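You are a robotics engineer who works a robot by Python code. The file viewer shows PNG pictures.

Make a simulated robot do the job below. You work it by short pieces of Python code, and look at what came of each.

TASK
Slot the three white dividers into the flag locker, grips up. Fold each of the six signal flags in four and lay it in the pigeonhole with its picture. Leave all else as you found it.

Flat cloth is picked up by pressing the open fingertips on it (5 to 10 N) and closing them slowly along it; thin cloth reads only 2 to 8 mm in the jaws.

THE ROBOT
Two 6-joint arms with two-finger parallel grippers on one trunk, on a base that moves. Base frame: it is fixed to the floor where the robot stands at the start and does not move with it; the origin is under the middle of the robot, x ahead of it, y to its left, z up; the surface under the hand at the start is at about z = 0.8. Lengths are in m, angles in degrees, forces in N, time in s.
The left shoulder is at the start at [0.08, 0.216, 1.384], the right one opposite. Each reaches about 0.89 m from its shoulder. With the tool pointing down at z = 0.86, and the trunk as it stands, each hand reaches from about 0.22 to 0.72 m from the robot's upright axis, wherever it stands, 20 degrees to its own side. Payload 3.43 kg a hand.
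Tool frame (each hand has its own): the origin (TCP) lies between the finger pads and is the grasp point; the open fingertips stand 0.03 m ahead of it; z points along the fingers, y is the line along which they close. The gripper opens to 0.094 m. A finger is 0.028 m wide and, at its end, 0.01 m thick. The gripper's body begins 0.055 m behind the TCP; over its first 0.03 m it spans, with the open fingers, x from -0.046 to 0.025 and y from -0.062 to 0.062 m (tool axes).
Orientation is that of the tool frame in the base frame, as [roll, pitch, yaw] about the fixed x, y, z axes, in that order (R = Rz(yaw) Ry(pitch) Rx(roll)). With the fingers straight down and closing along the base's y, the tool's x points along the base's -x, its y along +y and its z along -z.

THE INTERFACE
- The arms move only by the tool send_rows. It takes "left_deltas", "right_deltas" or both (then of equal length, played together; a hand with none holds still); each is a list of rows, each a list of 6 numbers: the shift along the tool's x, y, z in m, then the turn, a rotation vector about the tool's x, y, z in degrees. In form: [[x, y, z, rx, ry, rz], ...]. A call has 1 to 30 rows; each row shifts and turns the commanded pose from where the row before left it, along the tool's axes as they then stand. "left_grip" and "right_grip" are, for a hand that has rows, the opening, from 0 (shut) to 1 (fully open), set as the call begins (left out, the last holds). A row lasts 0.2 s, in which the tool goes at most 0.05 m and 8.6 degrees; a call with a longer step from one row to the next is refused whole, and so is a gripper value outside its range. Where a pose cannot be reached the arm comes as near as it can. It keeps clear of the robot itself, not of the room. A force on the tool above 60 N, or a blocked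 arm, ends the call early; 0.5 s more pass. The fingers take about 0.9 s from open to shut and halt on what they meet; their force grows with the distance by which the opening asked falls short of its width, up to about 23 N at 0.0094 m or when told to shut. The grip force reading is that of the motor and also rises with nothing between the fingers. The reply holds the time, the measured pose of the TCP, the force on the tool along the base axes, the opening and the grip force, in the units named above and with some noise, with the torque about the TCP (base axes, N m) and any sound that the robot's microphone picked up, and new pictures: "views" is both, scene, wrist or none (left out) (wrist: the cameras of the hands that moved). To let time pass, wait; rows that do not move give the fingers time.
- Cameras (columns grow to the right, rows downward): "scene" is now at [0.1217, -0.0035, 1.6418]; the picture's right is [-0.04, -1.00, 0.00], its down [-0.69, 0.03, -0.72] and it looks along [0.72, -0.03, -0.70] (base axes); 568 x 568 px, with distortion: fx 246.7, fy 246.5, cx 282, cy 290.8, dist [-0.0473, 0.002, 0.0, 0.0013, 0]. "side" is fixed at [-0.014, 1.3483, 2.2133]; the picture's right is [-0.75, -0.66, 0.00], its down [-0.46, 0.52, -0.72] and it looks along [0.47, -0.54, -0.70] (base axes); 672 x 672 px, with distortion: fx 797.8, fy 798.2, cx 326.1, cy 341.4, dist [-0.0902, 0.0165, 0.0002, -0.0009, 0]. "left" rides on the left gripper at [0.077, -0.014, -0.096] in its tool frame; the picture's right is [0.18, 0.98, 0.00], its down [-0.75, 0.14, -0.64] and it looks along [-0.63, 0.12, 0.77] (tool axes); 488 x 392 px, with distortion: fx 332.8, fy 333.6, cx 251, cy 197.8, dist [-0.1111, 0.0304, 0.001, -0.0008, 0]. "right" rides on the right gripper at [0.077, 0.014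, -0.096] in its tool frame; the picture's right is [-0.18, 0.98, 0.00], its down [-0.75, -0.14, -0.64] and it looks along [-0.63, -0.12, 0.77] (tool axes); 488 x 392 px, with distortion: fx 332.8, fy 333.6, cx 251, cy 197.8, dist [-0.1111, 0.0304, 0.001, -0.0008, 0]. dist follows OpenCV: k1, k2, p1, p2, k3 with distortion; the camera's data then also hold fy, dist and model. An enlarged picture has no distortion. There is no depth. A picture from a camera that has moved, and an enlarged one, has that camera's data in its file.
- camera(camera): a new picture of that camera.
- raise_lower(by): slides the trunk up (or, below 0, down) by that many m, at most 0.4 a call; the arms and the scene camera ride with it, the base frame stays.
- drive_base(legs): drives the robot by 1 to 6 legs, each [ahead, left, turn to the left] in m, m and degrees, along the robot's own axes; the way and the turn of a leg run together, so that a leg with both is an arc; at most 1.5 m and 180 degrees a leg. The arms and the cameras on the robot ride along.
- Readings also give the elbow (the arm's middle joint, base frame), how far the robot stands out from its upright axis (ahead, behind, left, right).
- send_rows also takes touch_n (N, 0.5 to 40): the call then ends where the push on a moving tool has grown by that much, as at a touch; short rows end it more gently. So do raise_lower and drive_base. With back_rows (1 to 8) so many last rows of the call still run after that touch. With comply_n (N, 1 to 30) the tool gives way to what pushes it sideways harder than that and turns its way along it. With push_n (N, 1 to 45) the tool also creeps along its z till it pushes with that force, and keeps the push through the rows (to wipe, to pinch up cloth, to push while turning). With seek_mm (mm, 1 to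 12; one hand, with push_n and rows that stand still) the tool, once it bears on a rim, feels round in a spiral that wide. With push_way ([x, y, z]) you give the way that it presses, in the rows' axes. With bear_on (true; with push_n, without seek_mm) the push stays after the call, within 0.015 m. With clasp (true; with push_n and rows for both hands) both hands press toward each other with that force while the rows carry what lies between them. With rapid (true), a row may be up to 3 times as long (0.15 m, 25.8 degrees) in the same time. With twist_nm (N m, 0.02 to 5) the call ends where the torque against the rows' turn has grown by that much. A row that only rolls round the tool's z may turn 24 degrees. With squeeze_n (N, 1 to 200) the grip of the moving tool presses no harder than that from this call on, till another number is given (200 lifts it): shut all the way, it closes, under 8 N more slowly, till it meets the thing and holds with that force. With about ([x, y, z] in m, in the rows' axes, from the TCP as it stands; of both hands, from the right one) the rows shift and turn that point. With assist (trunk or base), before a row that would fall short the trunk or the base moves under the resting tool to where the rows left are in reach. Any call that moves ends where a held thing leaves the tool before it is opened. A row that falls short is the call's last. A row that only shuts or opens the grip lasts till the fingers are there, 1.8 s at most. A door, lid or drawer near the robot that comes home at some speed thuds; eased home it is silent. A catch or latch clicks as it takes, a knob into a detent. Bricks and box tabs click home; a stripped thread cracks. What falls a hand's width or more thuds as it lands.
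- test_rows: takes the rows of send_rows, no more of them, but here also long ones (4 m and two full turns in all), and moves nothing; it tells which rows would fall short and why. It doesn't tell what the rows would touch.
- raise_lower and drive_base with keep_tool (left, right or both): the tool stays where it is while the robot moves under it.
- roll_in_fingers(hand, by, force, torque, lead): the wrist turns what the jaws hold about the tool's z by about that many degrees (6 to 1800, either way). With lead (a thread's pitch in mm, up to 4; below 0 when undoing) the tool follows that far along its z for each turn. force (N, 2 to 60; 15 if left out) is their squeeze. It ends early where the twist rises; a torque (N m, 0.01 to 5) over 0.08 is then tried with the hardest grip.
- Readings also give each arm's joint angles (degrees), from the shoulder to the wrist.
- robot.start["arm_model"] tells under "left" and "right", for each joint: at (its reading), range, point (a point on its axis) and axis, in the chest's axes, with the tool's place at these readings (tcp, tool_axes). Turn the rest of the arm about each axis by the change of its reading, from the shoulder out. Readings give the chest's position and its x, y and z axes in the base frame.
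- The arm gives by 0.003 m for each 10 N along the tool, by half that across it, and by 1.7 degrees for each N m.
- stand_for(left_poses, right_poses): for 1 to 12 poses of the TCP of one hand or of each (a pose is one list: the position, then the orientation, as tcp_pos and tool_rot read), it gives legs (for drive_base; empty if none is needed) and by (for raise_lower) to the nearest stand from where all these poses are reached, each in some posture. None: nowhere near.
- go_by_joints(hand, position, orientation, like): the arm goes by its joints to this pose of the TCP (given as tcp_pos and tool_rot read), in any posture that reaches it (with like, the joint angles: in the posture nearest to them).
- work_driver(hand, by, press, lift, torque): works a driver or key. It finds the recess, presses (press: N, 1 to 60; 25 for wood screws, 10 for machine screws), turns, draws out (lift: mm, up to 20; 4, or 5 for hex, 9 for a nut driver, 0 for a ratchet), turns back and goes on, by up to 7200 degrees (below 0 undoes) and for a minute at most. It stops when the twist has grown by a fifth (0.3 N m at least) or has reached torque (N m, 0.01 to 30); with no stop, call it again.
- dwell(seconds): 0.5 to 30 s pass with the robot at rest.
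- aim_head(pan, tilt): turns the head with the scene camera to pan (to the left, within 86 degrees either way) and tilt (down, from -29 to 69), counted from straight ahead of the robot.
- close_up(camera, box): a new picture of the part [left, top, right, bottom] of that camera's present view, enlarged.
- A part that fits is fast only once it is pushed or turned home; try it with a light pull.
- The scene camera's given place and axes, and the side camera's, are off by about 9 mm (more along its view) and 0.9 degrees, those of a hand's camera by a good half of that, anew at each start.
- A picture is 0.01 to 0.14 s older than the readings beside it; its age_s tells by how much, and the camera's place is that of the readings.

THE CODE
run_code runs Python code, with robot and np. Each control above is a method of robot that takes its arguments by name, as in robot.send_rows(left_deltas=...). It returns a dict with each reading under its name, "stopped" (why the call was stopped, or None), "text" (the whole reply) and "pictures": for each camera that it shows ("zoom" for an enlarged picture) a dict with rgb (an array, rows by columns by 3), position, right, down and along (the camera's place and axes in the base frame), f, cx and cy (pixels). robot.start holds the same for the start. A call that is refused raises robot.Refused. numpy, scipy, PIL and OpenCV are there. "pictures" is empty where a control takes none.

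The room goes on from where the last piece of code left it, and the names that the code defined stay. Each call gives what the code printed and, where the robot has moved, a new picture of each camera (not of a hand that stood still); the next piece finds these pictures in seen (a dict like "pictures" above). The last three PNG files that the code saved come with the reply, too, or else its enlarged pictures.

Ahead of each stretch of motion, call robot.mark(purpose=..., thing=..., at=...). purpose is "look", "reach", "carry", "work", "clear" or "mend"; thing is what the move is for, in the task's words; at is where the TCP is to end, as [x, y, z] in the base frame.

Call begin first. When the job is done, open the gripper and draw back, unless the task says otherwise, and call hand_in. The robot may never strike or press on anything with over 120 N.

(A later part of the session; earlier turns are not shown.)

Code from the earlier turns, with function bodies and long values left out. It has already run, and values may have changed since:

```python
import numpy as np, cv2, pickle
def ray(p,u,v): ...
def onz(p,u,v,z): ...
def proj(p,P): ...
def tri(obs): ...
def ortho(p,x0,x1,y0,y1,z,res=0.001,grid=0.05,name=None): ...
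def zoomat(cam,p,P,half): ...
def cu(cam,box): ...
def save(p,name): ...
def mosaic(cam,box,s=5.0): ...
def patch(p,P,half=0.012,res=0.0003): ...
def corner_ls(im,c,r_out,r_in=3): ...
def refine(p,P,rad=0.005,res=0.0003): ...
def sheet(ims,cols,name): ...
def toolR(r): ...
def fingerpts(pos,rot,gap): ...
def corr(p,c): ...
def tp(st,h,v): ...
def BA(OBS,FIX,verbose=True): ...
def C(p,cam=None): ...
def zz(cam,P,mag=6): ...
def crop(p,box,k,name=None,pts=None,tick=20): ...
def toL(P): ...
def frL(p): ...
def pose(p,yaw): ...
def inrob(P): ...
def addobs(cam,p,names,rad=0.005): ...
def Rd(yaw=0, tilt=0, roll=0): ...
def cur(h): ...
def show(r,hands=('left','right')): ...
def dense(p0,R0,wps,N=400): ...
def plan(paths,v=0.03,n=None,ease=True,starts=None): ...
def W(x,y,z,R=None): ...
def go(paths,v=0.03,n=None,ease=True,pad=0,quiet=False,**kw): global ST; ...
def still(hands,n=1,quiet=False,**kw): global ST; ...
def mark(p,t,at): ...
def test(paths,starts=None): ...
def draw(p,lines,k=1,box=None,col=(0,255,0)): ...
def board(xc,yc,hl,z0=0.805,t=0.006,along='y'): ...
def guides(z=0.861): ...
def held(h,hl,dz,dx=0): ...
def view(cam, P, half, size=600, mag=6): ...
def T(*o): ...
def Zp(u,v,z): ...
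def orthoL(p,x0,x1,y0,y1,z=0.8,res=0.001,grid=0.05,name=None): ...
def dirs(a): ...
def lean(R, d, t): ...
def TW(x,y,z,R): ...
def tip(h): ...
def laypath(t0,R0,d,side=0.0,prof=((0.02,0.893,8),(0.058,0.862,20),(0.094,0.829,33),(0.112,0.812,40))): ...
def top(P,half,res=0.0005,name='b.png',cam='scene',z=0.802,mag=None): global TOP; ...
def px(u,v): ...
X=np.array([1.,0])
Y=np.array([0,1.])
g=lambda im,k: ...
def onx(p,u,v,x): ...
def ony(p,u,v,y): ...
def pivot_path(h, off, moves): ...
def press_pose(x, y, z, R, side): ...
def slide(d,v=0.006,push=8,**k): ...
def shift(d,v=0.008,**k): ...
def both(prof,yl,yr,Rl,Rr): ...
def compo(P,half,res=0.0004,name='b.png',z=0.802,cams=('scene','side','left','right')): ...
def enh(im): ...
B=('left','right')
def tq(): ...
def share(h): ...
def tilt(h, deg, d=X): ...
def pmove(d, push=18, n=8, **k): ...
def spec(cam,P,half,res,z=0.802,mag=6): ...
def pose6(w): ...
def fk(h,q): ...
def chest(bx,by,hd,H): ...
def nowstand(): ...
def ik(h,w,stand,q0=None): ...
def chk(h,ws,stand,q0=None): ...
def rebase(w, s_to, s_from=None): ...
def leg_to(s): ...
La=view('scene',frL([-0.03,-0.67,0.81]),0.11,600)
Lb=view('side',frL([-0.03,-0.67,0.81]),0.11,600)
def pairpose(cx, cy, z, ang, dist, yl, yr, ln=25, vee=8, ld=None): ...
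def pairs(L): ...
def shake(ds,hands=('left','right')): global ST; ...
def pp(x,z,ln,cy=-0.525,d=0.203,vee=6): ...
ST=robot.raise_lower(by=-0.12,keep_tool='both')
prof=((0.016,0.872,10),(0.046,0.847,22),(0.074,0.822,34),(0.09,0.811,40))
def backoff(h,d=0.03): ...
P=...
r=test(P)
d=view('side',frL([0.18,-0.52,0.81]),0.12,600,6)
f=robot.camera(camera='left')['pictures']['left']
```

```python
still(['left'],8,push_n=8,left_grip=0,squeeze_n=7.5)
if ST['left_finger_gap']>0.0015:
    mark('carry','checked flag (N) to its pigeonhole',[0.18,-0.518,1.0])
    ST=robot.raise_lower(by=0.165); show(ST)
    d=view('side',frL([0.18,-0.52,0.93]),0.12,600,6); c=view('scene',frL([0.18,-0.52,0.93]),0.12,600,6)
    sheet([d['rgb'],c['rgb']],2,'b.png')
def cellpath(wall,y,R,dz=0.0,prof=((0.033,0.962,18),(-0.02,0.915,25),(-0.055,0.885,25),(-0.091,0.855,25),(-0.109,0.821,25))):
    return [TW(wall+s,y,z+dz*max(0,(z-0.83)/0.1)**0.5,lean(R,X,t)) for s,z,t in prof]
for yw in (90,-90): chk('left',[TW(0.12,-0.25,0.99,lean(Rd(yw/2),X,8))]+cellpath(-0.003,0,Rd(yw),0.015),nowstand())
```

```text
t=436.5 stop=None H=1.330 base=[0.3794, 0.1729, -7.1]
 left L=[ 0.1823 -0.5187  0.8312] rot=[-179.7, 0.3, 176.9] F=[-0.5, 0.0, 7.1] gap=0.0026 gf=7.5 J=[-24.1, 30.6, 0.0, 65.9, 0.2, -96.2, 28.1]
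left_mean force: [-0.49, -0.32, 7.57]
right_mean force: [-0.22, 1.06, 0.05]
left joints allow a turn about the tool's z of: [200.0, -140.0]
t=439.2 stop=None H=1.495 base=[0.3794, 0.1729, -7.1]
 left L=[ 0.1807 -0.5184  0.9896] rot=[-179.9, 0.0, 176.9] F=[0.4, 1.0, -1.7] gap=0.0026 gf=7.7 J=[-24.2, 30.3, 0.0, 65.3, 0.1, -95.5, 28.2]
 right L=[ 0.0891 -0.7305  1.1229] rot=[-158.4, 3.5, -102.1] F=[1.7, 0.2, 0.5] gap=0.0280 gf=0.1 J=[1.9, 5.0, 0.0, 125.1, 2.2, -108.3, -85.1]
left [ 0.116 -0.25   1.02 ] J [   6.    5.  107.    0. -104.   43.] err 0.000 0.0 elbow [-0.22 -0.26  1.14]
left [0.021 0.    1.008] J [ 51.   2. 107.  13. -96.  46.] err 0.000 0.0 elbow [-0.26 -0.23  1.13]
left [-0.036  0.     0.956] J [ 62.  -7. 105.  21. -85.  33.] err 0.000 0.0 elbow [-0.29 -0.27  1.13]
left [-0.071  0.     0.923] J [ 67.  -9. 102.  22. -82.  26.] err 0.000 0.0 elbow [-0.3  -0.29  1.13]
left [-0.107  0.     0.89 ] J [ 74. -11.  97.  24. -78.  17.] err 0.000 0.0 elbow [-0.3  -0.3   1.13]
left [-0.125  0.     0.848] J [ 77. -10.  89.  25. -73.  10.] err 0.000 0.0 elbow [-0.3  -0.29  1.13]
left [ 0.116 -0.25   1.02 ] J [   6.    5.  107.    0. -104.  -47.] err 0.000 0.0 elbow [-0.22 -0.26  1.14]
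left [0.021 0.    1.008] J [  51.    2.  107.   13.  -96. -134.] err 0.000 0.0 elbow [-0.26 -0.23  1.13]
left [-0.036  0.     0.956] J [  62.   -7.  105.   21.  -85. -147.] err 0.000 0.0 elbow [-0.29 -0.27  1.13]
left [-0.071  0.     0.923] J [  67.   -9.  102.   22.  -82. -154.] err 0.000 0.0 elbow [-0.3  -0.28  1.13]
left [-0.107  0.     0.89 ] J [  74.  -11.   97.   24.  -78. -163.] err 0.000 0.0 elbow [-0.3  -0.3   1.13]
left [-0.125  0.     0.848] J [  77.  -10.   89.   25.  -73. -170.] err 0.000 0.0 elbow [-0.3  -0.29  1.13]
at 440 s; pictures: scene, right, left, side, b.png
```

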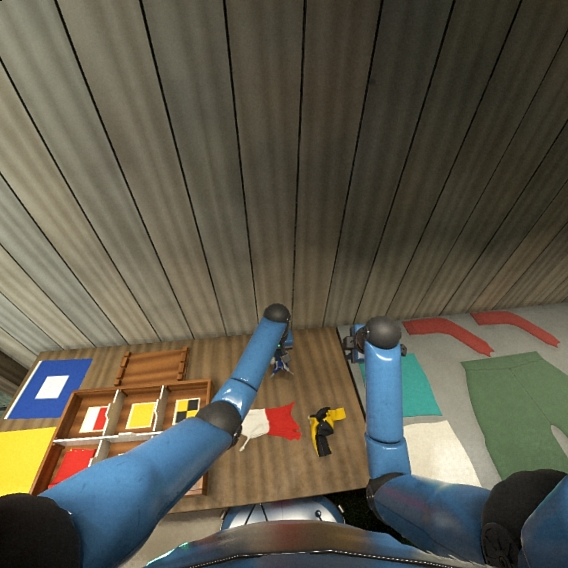

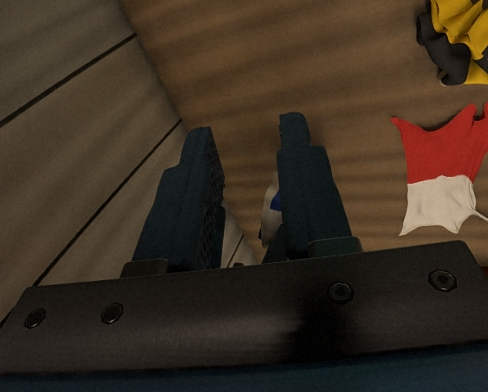

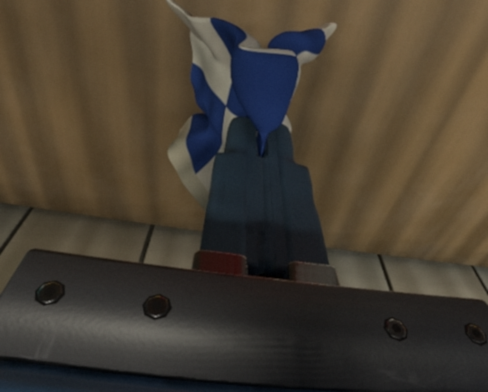

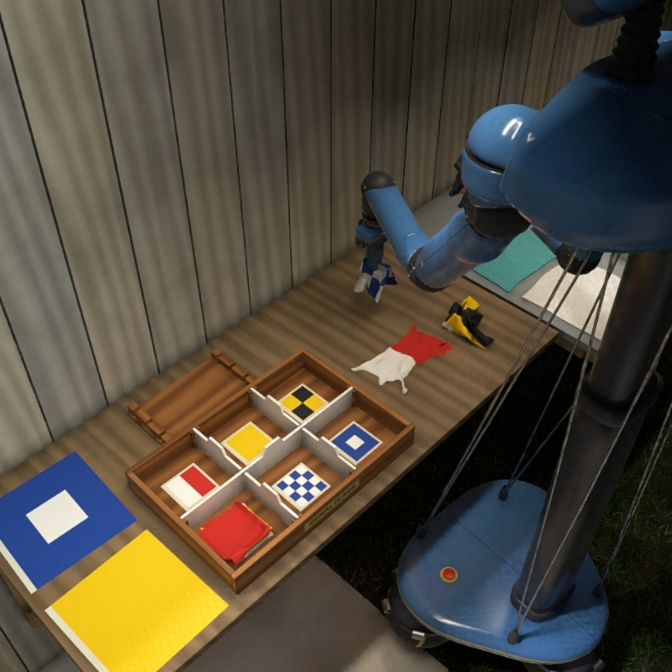

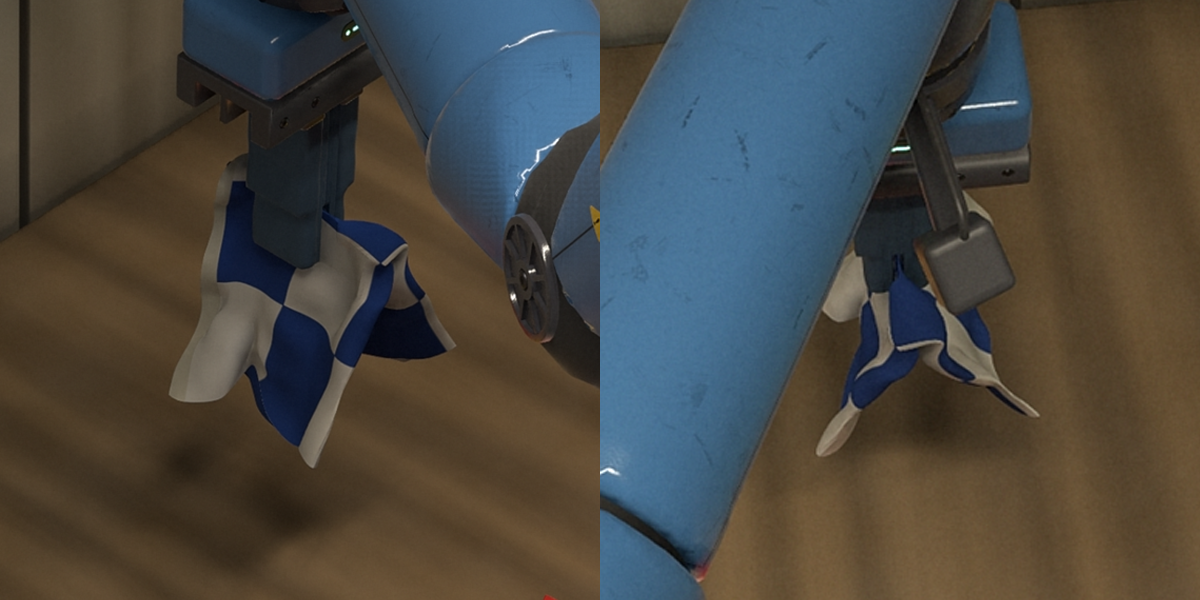

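```python
R9=Rd(90)
P={'left':[TW(0.15,-0.40,0.985,lean(Rd(20),X,3)),TW(0.115,-0.22,0.995,lean(Rd(55),X,8)),TW(0.078,-0.04,0.985,lean(Rd(86),X,12)),TW(0.06,0,0.957,lean(R9,X,15)),TW(0.02,0,0.932,lean(R9,X,21)),TW(-0.023,0,0.916,lean(R9,X,25)),TW(-0.058,0,0.893,lean(R9,X,25))]}
r=test(P)
if r['text'].startswith('every'):
    mark('carry','checked flag (N) to its pigeonhole',[-0.125,0,0.848])
    go(P,v=0.03)
    d=view('side',frL([-0.05,0,0.87]),0.13,600,6); c=view('scene',frL([-0.05,0,0.87]),0.13,600,5)
    sheet([d['rgb'],c['rgb']],2,'b.png')
```

```text
every row is in reach
t=445.1 stop=None H=1.495 base=[0.3794, 0.1729, -7.1]
 left L=[-0.0702 -0.      0.9219] rot=[-155.2, 0.3, -93.4] F=[1.2, 3.3, -0.6] gap=0.0026 gf=7.5 J=[67.0, -9.3, 0.0, 101.8, 22.1, -81.2, 25.4]
left joints allow a turn about the tool's z of: [190.0, -140.0]
at 446 s; pictures: scene, left, side, b.png
```

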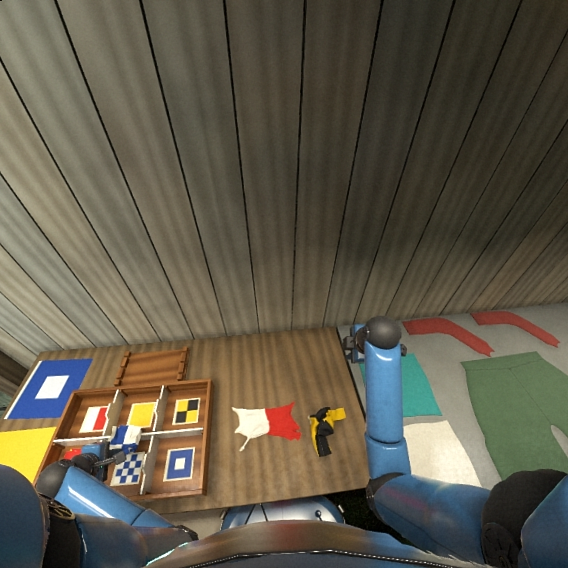

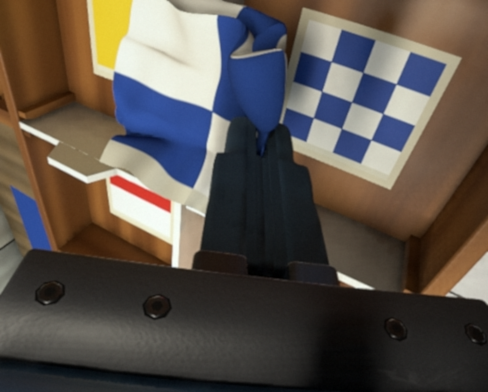

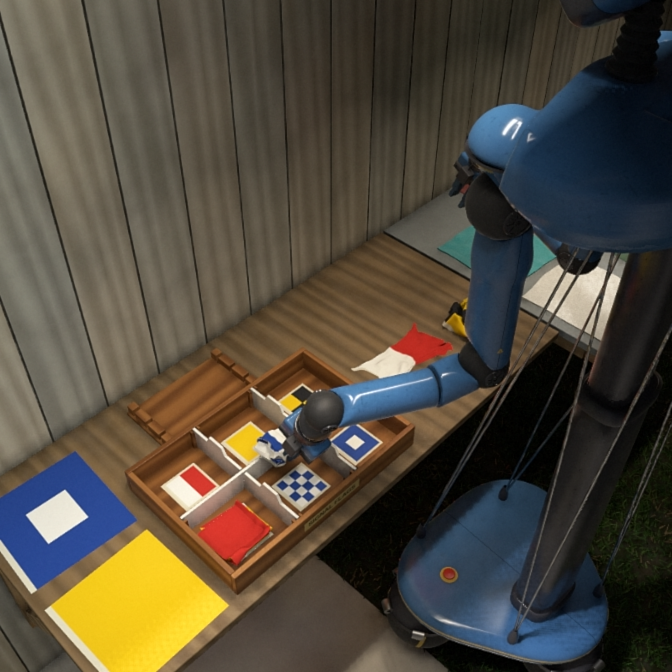

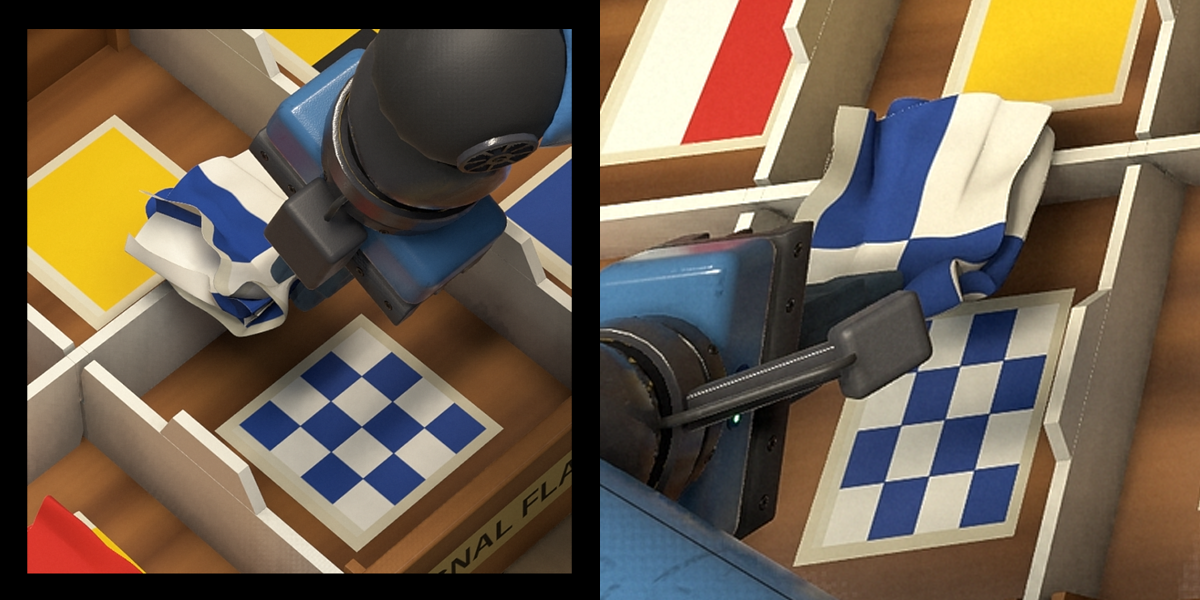

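```python
P={'left':[TW(-0.092,0,0.868,lean(R9,X,25)),TW(-0.108,0,0.842,lean(R9,X,26)),TW(-0.112,0,0.822,lean(R9,X,27))]}
r=test(P)
if r['text'].startswith('every'):
    go(P,v=0.016)
    d=view('side',frL([-0.08,0,0.83]),0.11,600,6); c=view('scene',frL([-0.08,0,0.83]),0.11,600,5)
    sheet([d['rgb'],c['rgb']],2,'b.png')
```

```text
every row is in reach
t=450.9 stop=None H=1.495 base=[0.3794, 0.1729, -7.1]
 left L=[-0.1246 -0.0002  0.8486] rot=[-153.0, 0.0, -93.1] F=[-1.6, 0.1, 1.6] gap=0.0026 gf=7.7 J=[78.6, -10.3, 0.0, 88.7, 27.3, -72.6, 8.4]
left joints allow a turn about the tool's z of: [180.0, -160.0]
at 452 s; pictures: scene, left, side, b.png
```

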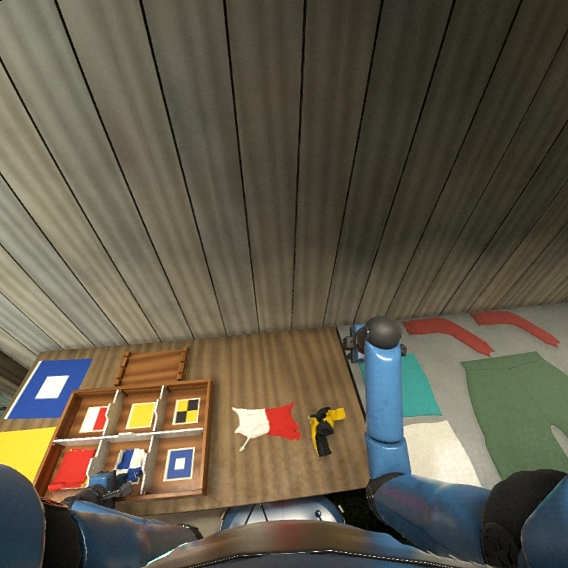

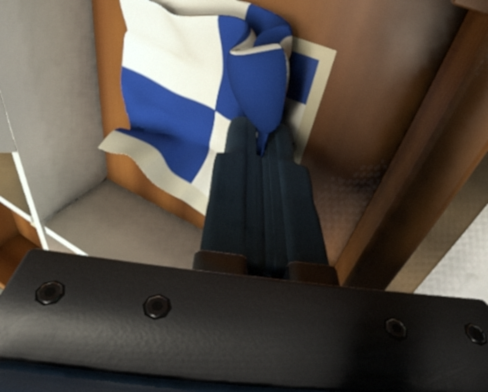

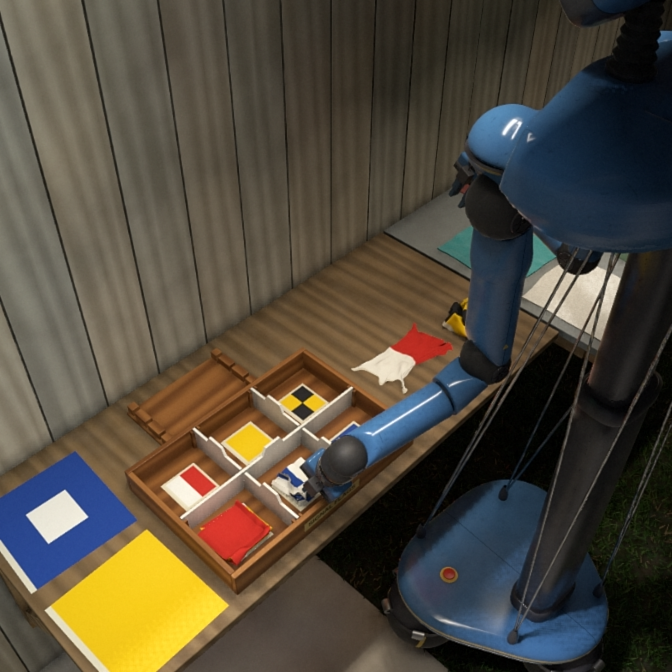

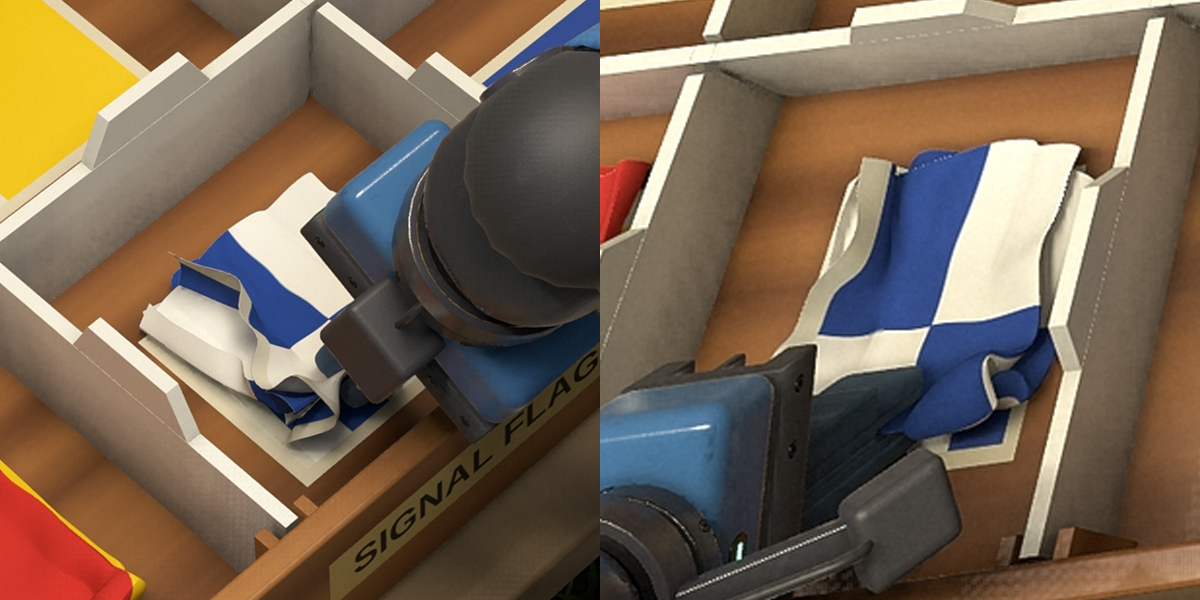

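```python
mark('clear','checked flag (N)',[-0.13,0,0.93])
still(['left'],2,quiet=True,left_grip=0.15,squeeze_n=200)
P={'left':[backoff('left',0.03),TW(-0.128,0,0.88,lean(R9,X,22)),TW(-0.12,0,0.90,lean(R9,X,15))]}
r=test(P)
if r['text'].startswith('every'):
    go(P,v=0.02)
    d=view('side',frL([-0.08,0,0.83]),0.1,600,6); c=view('scene',frL([-0.08,0,0.83]),0.1,600,6)
    sheet([d['rgb'],c['rgb']],2,'b.png')
```

```text
every row is in reach
t=454.7 stop=None H=1.495 base=[0.3794, 0.1729, -7.1]
 left L=[-0.1292 -0.0001  0.9291] rot=[-164.7, -0.4, -92.9] F=[0.5, 1.5, -2.0] gap=0.0146 gf=0.1 J=[72.0, -11.0, 0.0, 106.7, 14.3, -90.1, 23.0]
left joints allow a turn about the tool's z of: [190.0, -140.0]
at 455 s; pictures: scene, left, side, b.png
```

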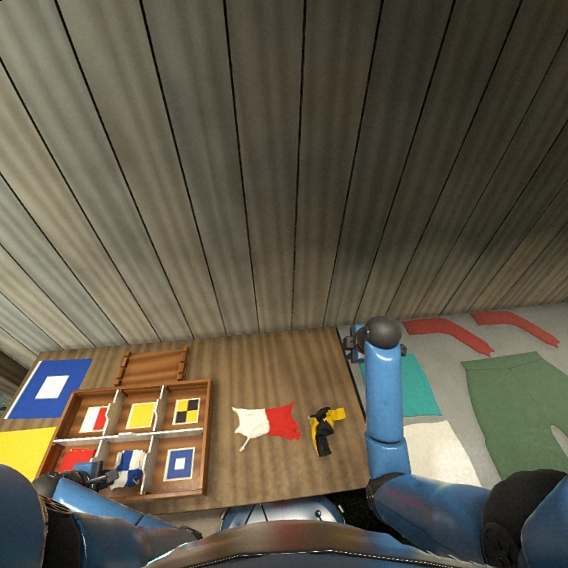

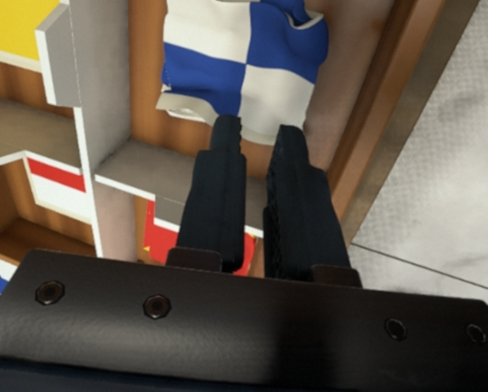

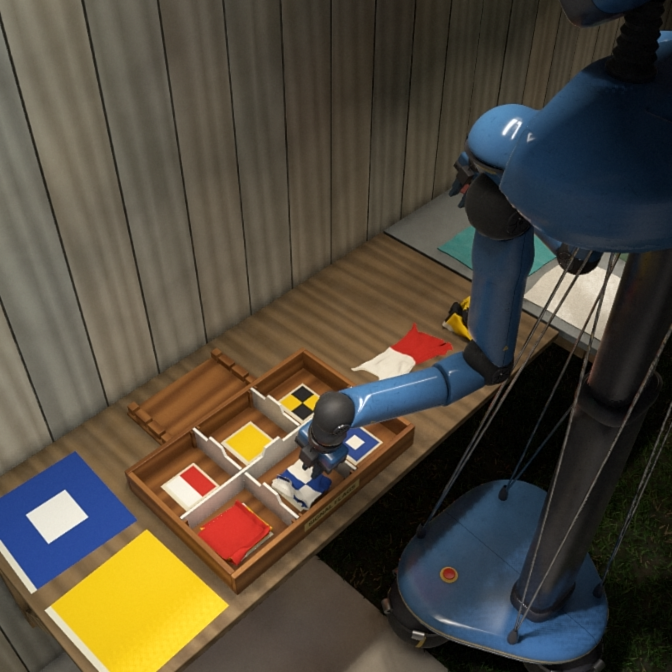

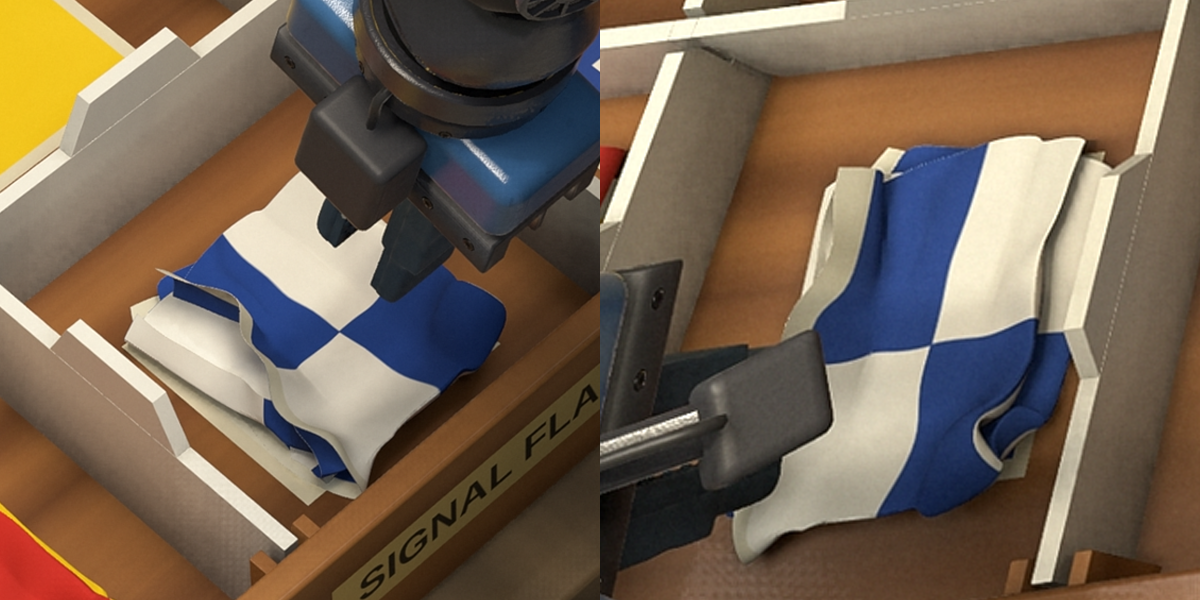

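```python
for o in [[(d,338,332),(c,330,345)],[(d,158,270),(c,237,167)],[(d,442,389),(c,282,512)],[(d,503,320),(c,402,470)],[(d,360,490),(c,142,562)],[(d,222,236),(c,387,145)],[(d,275,368),(c,215,360)]]:
    P_,e=tri(o); print(toL(P_),e)
print('L')
for o in [[(La,322,565),(Lb,432,440)],[(La,289,578),(Lb,411,457)],[(La,389,518),(Lb,460,424)],[(La,284,592),(Lb,397,493)],[(La,254,222),(Lb,263,196)],[(La,393,68),(Lb,315,144)],[(La,434,152),(Lb,353,185)],[(La,217,395),(Lb,302,328)],[(La,260,440),(Lb,335,340)],[(La,357,315),(Lb,383,260)],[(La,107,260),(Lb,116,308)],[(La,160,239),(Lb,182,240)]]:
    P_,e=tri(o); print(toL(P_),e)
Lc=view('scene',frL([-0.03,-0.67,0.81]),0.11,900)
save(g(Lc['rgb'],0.7),'b.png')
```

```text
[-0.0909 -0.0068  0.8158] [0.0001, 0.0001]
[-0.0417  0.0293  0.8393] [0.0008, 0.0008]
[-0.1356 -0.0108  0.8239] [0.0003, 0.0003]
[-0.1295 -0.0451  0.8229] [0.0009, 0.0009]
[-0.1418  0.0326  0.8173] [0.0004, 0.0004]
[-0.034  -0.007   0.8155] [0.0001, 0.0001]
[-0.0928  0.0236  0.8275] [0.0003, 0.0003]
L
[-0.1133 -0.6355  0.8184] [0.0003, 0.0003]
[-0.1121 -0.6241  0.8174] [0.0002, 0.0002]
[-0.1065 -0.6656  0.8012] [0.0002, 0.0002]
[-0.1104 -0.623   0.7989] [0.0002, 0.0002]
[-0.0148 -0.6586  0.8585] [0.0002, 0.0002]
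[ 0.0269 -0.7451  0.8096] [0.0069, 0.0069]
[-0.     -0.7441  0.8012] [0.0002, 0.0002]
[-0.059  -0.6239  0.846 ] [0.0011, 0.0011]
[-0.0736 -0.63    0.8432] [0.0028, 0.0028]
[-0.054  -0.6805  0.8387] [0.0008, 0.0008]
[ 0.0108 -0.6114  0.8187] [0.0005, 0.0005]
[-0.0028 -0.6277  0.8498] [0.0003, 0.0003]
at 455 s; pictures: b.png
```

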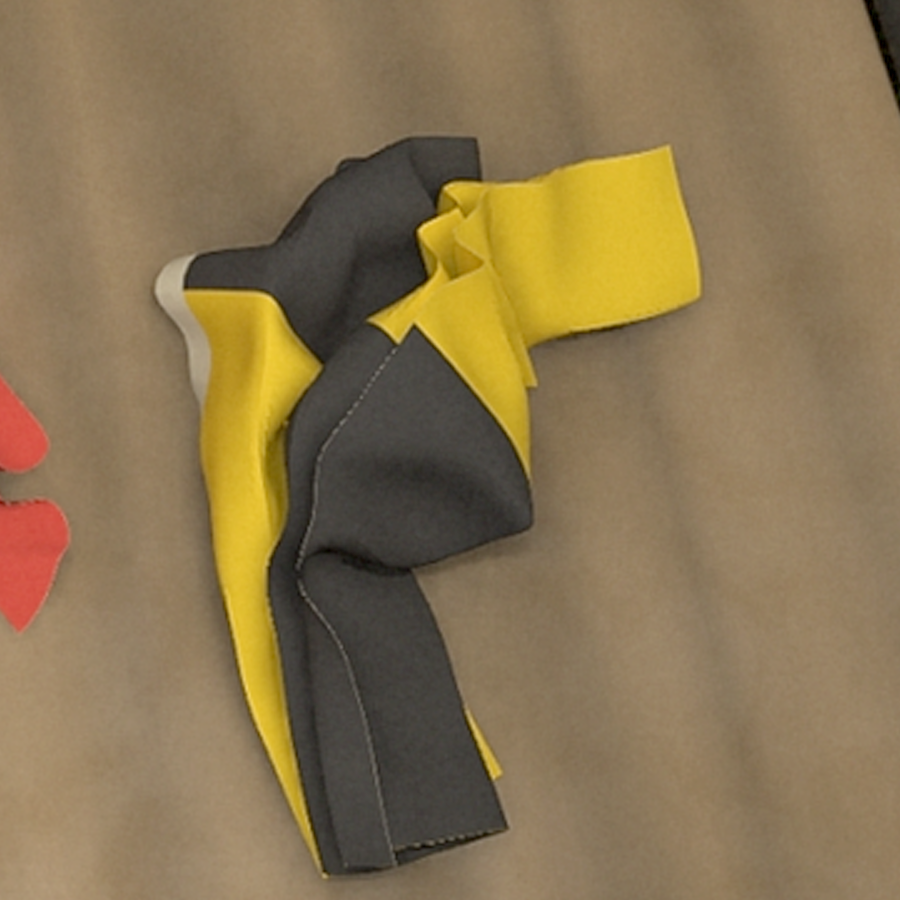

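```python
RL0=Rd(5)
P={'left':[TW(-0.07,-0.07,0.925,lean(Rd(75),X,10)),TW(0.01,-0.27,0.925,Rd(45)),TW(-0.05,-0.52,0.905,Rd(15)),TW(-0.095,-0.618,0.875,RL0),TW(-0.101,-0.629,0.85,RL0)]}
chk('left',P['left'],nowstand())
r=test(P)
if r['text'].startswith('every'):
    mark('reach','black-yellow flag (L): black corner',[-0.101,-0.629,0.88])
    go(P,v=0.04,left_grip=0.3)
    f=C(cu('left',[150,20,370,196]),'left'); d=view('side',frL([-0.1,-0.635,0.82]),0.06,600); c=view('scene',frL([-0.1,-0.635,0.82]),0.06,600)
    sheet([cv2.resize(g(f['rgb'],0.65),(747,600)),g(d['rgb'],0.7)],2,'b.png')
```

```text
left [-0.075 -0.07   0.955] J [ 51. -14. 115.   7. -94.  29.] err 0.000 0.0 elbow [-0.33 -0.3   1.13]
left [ 0.01  -0.27   0.955] J [   3.   -9.  110.   -0. -102.   46.] err 0.000 0.0 elbow [-0.31 -0.26  1.13]
left [-0.05  -0.52   0.935] J [-43.  -1.  99.   0. -98.  62.] err 0.000 0.0 elbow [-0.27 -0.29  1.13]
left [-0.095 -0.618  0.905] J [-57.   8.  83.   0. -91.  66.] err 0.000 0.0 elbow [-0.25 -0.34  1.14]
left [-0.101 -0.629  0.88 ] J [-58.   9.  77.   0. -86.  67.] err 0.000 0.0 elbow [-0.25 -0.35  1.14]
left hand would fall short: row 1, 2, 3, 4, 5 (row 1: the arm would meet the robot's body; short by 0.062 m and 11.0 degrees; no clear posture reaches the last pose from here; it does with the base -0.1 m ahead and 0.0 to the left; it does with the tool turned by [-15.0, 0.0, 0.0] degrees about the base axes; with assist the robot looks for a place from which the rows are in reach)
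at 455 s; pictures: scene, side
```

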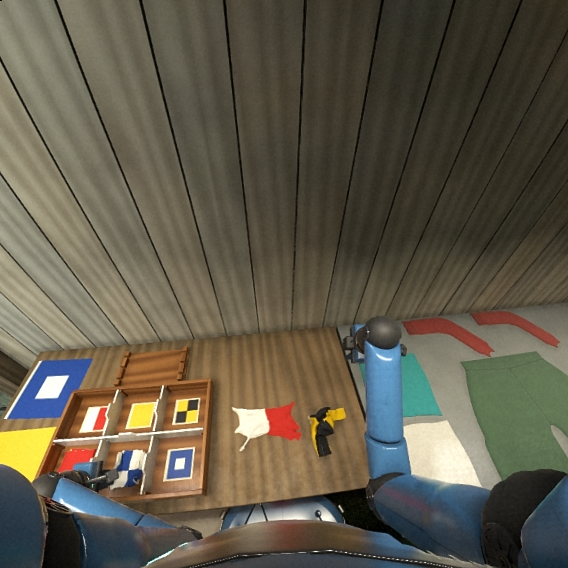

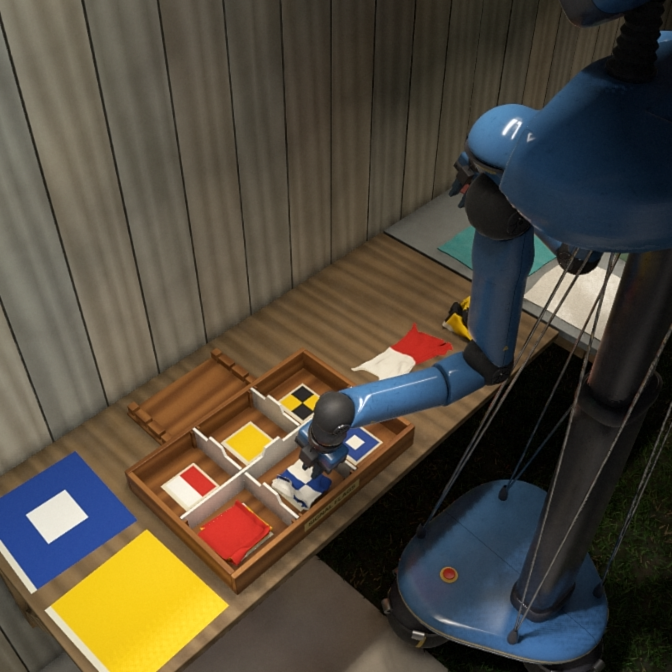

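```python
RL0=lean(Rd(5),-Y,17)
P={'left':[TW(-0.04,0.0,0.925,lean(Rd(85),X,10)),TW(0.07,-0.18,0.925,Rd(55)),TW(0.07,-0.40,0.915,lean(Rd(30),-Y,5)),TW(-0.03,-0.56,0.895,lean(Rd(12),-Y,14)),TW(-0.095,-0.615,0.868,RL0),TW(-0.101,-0.622,0.845,RL0)]}
r=test(P)
if r['text'].startswith('every'):
    mark('reach','black-yellow flag (L): black corner',[-0.101,-0.615,0.875])
    go(P,v=0.04,left_grip=0.3)
    f=C(cu('left',[150,20,370,196]),'left'); d=view('side',frL([-0.1,-0.635,0.82]),0.06,600); c=view('scene',frL([-0.1,-0.635,0.82]),0.06,600)
    sheet([cv2.resize(g(f['rgb'],0.65),(747,600)),g(d['rgb'],0.7)],2,'b.png')
```

```text
every row is in reach
t=460.2 stop=None H=1.495 base=[0.3794, 0.1729, -7.1]
 left L=[-0.099  -0.6117  0.8709] rot=[-163.1, -1.7, -178.4] F=[0.6, 0.0, 1.1] gap=0.0286 gf=0.0 J=[-52.1, -0.8, 0.0, 85.7, 10.1, -71.1, 59.0]
left joints allow a turn about the tool's z of: [230.0, -110.0]
at 460 s; pictures: scene, left, side, b.png
```

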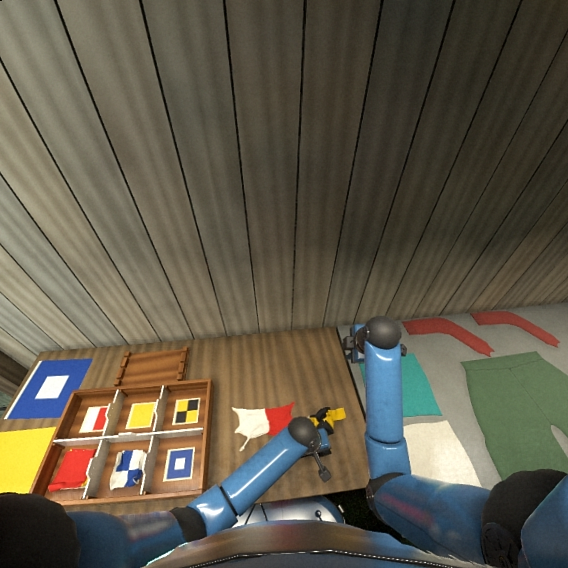

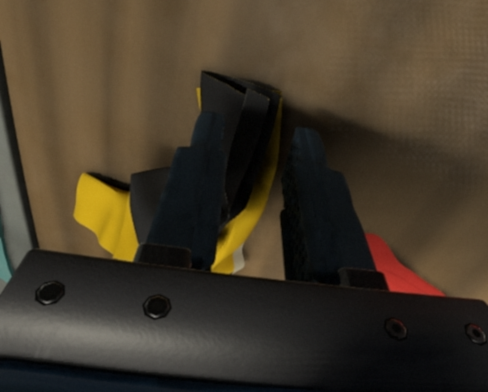

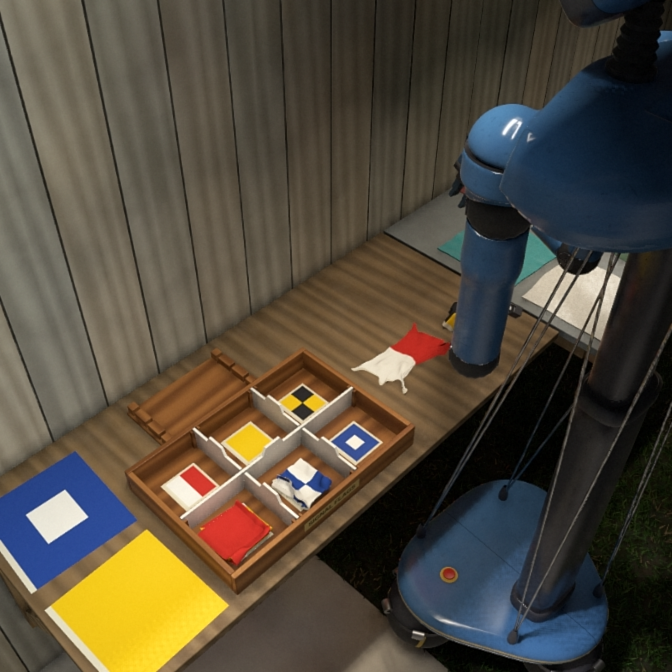

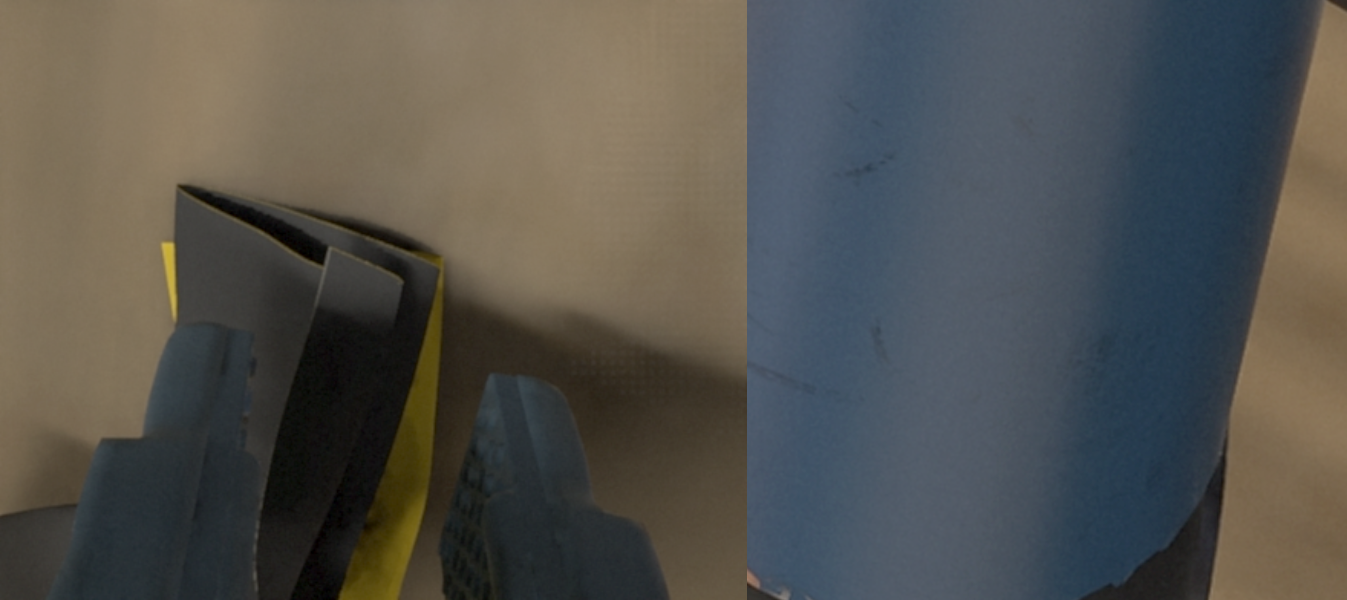

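```python
P={'left':[TW(-0.106,-0.627,0.825,RL0),TW(-0.107,-0.631,0.8115,RL0)]}
r=test(P)
if r['text'].startswith('every'):
    go(P,v=0.01,quiet=True)
    f0=cu('left',[150,20,370,196])
    still(['left'],4,left_grip=0,squeeze_n=14)
    f=cu('left',[150,20,370,196])
    sheet([cv2.resize(g(f0['rgb'],0.65),(747,600)),cv2.resize(g(f['rgb'],0.65),(747,600))],2,'b.png')
```

```text
every row is in reach
t=463.8 stop=None H=1.495 base=[0.3794, 0.1729, -7.1]
 left L=[-0.107  -0.6226  0.841 ] rot=[-163.1, -1.2, -178.4] F=[1.0, 0.1, -2.1] gap=0.0020 gf=14.6 J=[-54.4, 1.1, 0.0, 78.0, 9.5, -64.7, 60.3]
left_mean force: [0.68, -0.29, -1.88]
right_mean force: [2.84, 0.83, 0.27]
left joints allow a turn about the tool's z of: [230.0, -110.0]
at 464 s; pictures: scene, left, side, b.png
```

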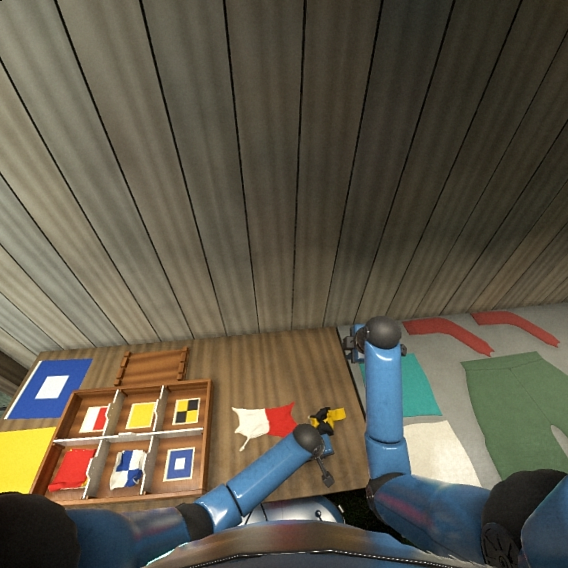

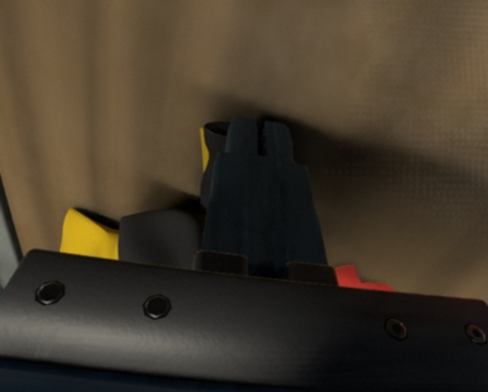

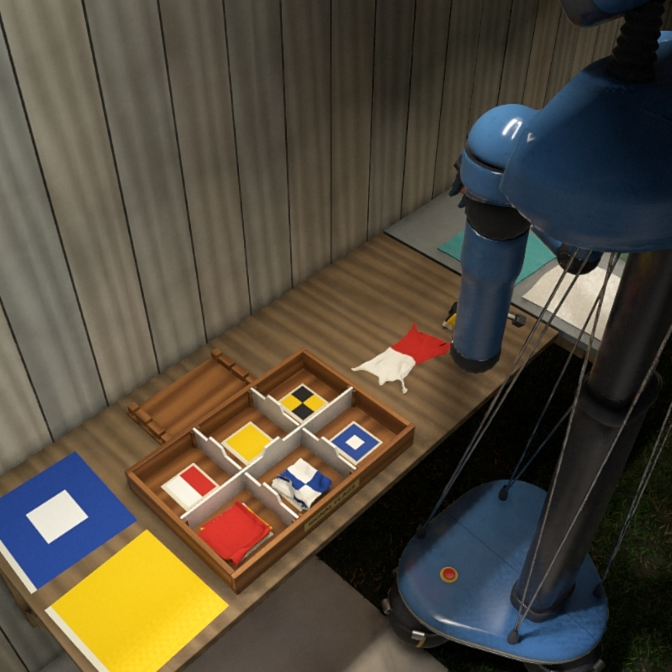

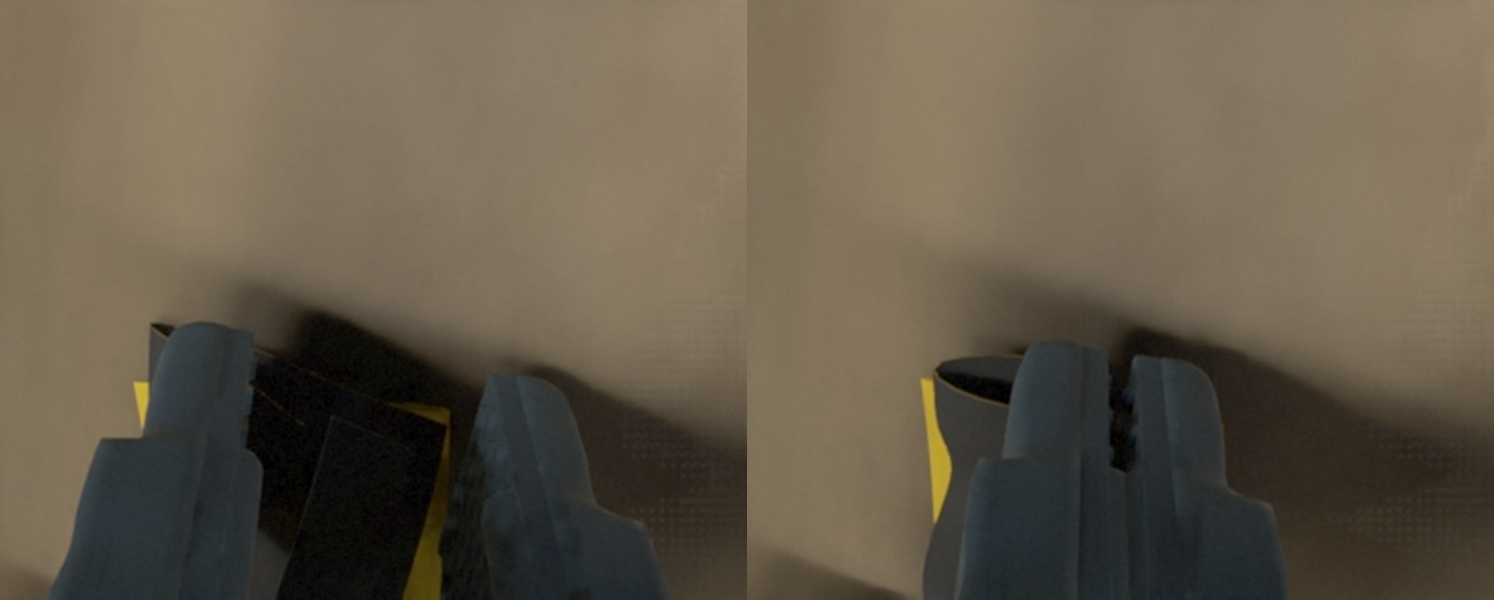

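```python
RL1=lean(Rd(-15),-Y,20)
RrL=Rd(90)
P={'left':[TW(-0.10,-0.625,0.845,RL0),TW(-0.075,-0.59,0.895,RL1)],
   'right':[TW(0.07,-0.735,1.0,lean(RrL,X,14)),TW(0.045,-0.735,0.89,lean(RrL,X,3))]}
r=test(P)
if r['text'].startswith('every'):
    mark('reach','black-yellow flag (L): yellow corner',[0.045,-0.735,0.92])
    go(P,v=0.03,left_grip=0,right_grip=0.36)
    f=robot.camera(camera='left')['pictures']['left']; e=cu('right',[120,0,400,224]); c=view('scene',frL([-0.03,-0.67,0.84]),0.12,600)
    sheet([cv2.resize(g(e['rgb'],0.65),(747,600)),g(c['rgb'],0.7)],2,'b.png')
```

```text
every row is in reach
t=465.9 stop=None H=1.495 base=[0.3794, 0.1729, -7.1]
 left L=[-0.0751 -0.58    0.9229] rot=[-160.9, 4.7, 162.9] F=[-0.5, -0.6, -3.4] gap=0.0020 gf=13.6 J=[-44.6, -4.5, 0.0, 98.6, 13.3, -79.5, 33.1]
 right L=[ 0.0431 -0.7342  0.9196] rot=[-177.0, 0.3, -93.3] F=[0.1, 0.9, 1.6] gap=0.0340 gf=0.1 J=[2.4, -0.2, 0.0, 95.4, 0.6, -92.2, -96.1]
left joints allow a turn about the tool's z of: [200.0, -140.0]
right joints allow a turn about the tool's z of: [260.0, -70.0]
at 466 s; pictures: scene, right, left, side, b.png
```

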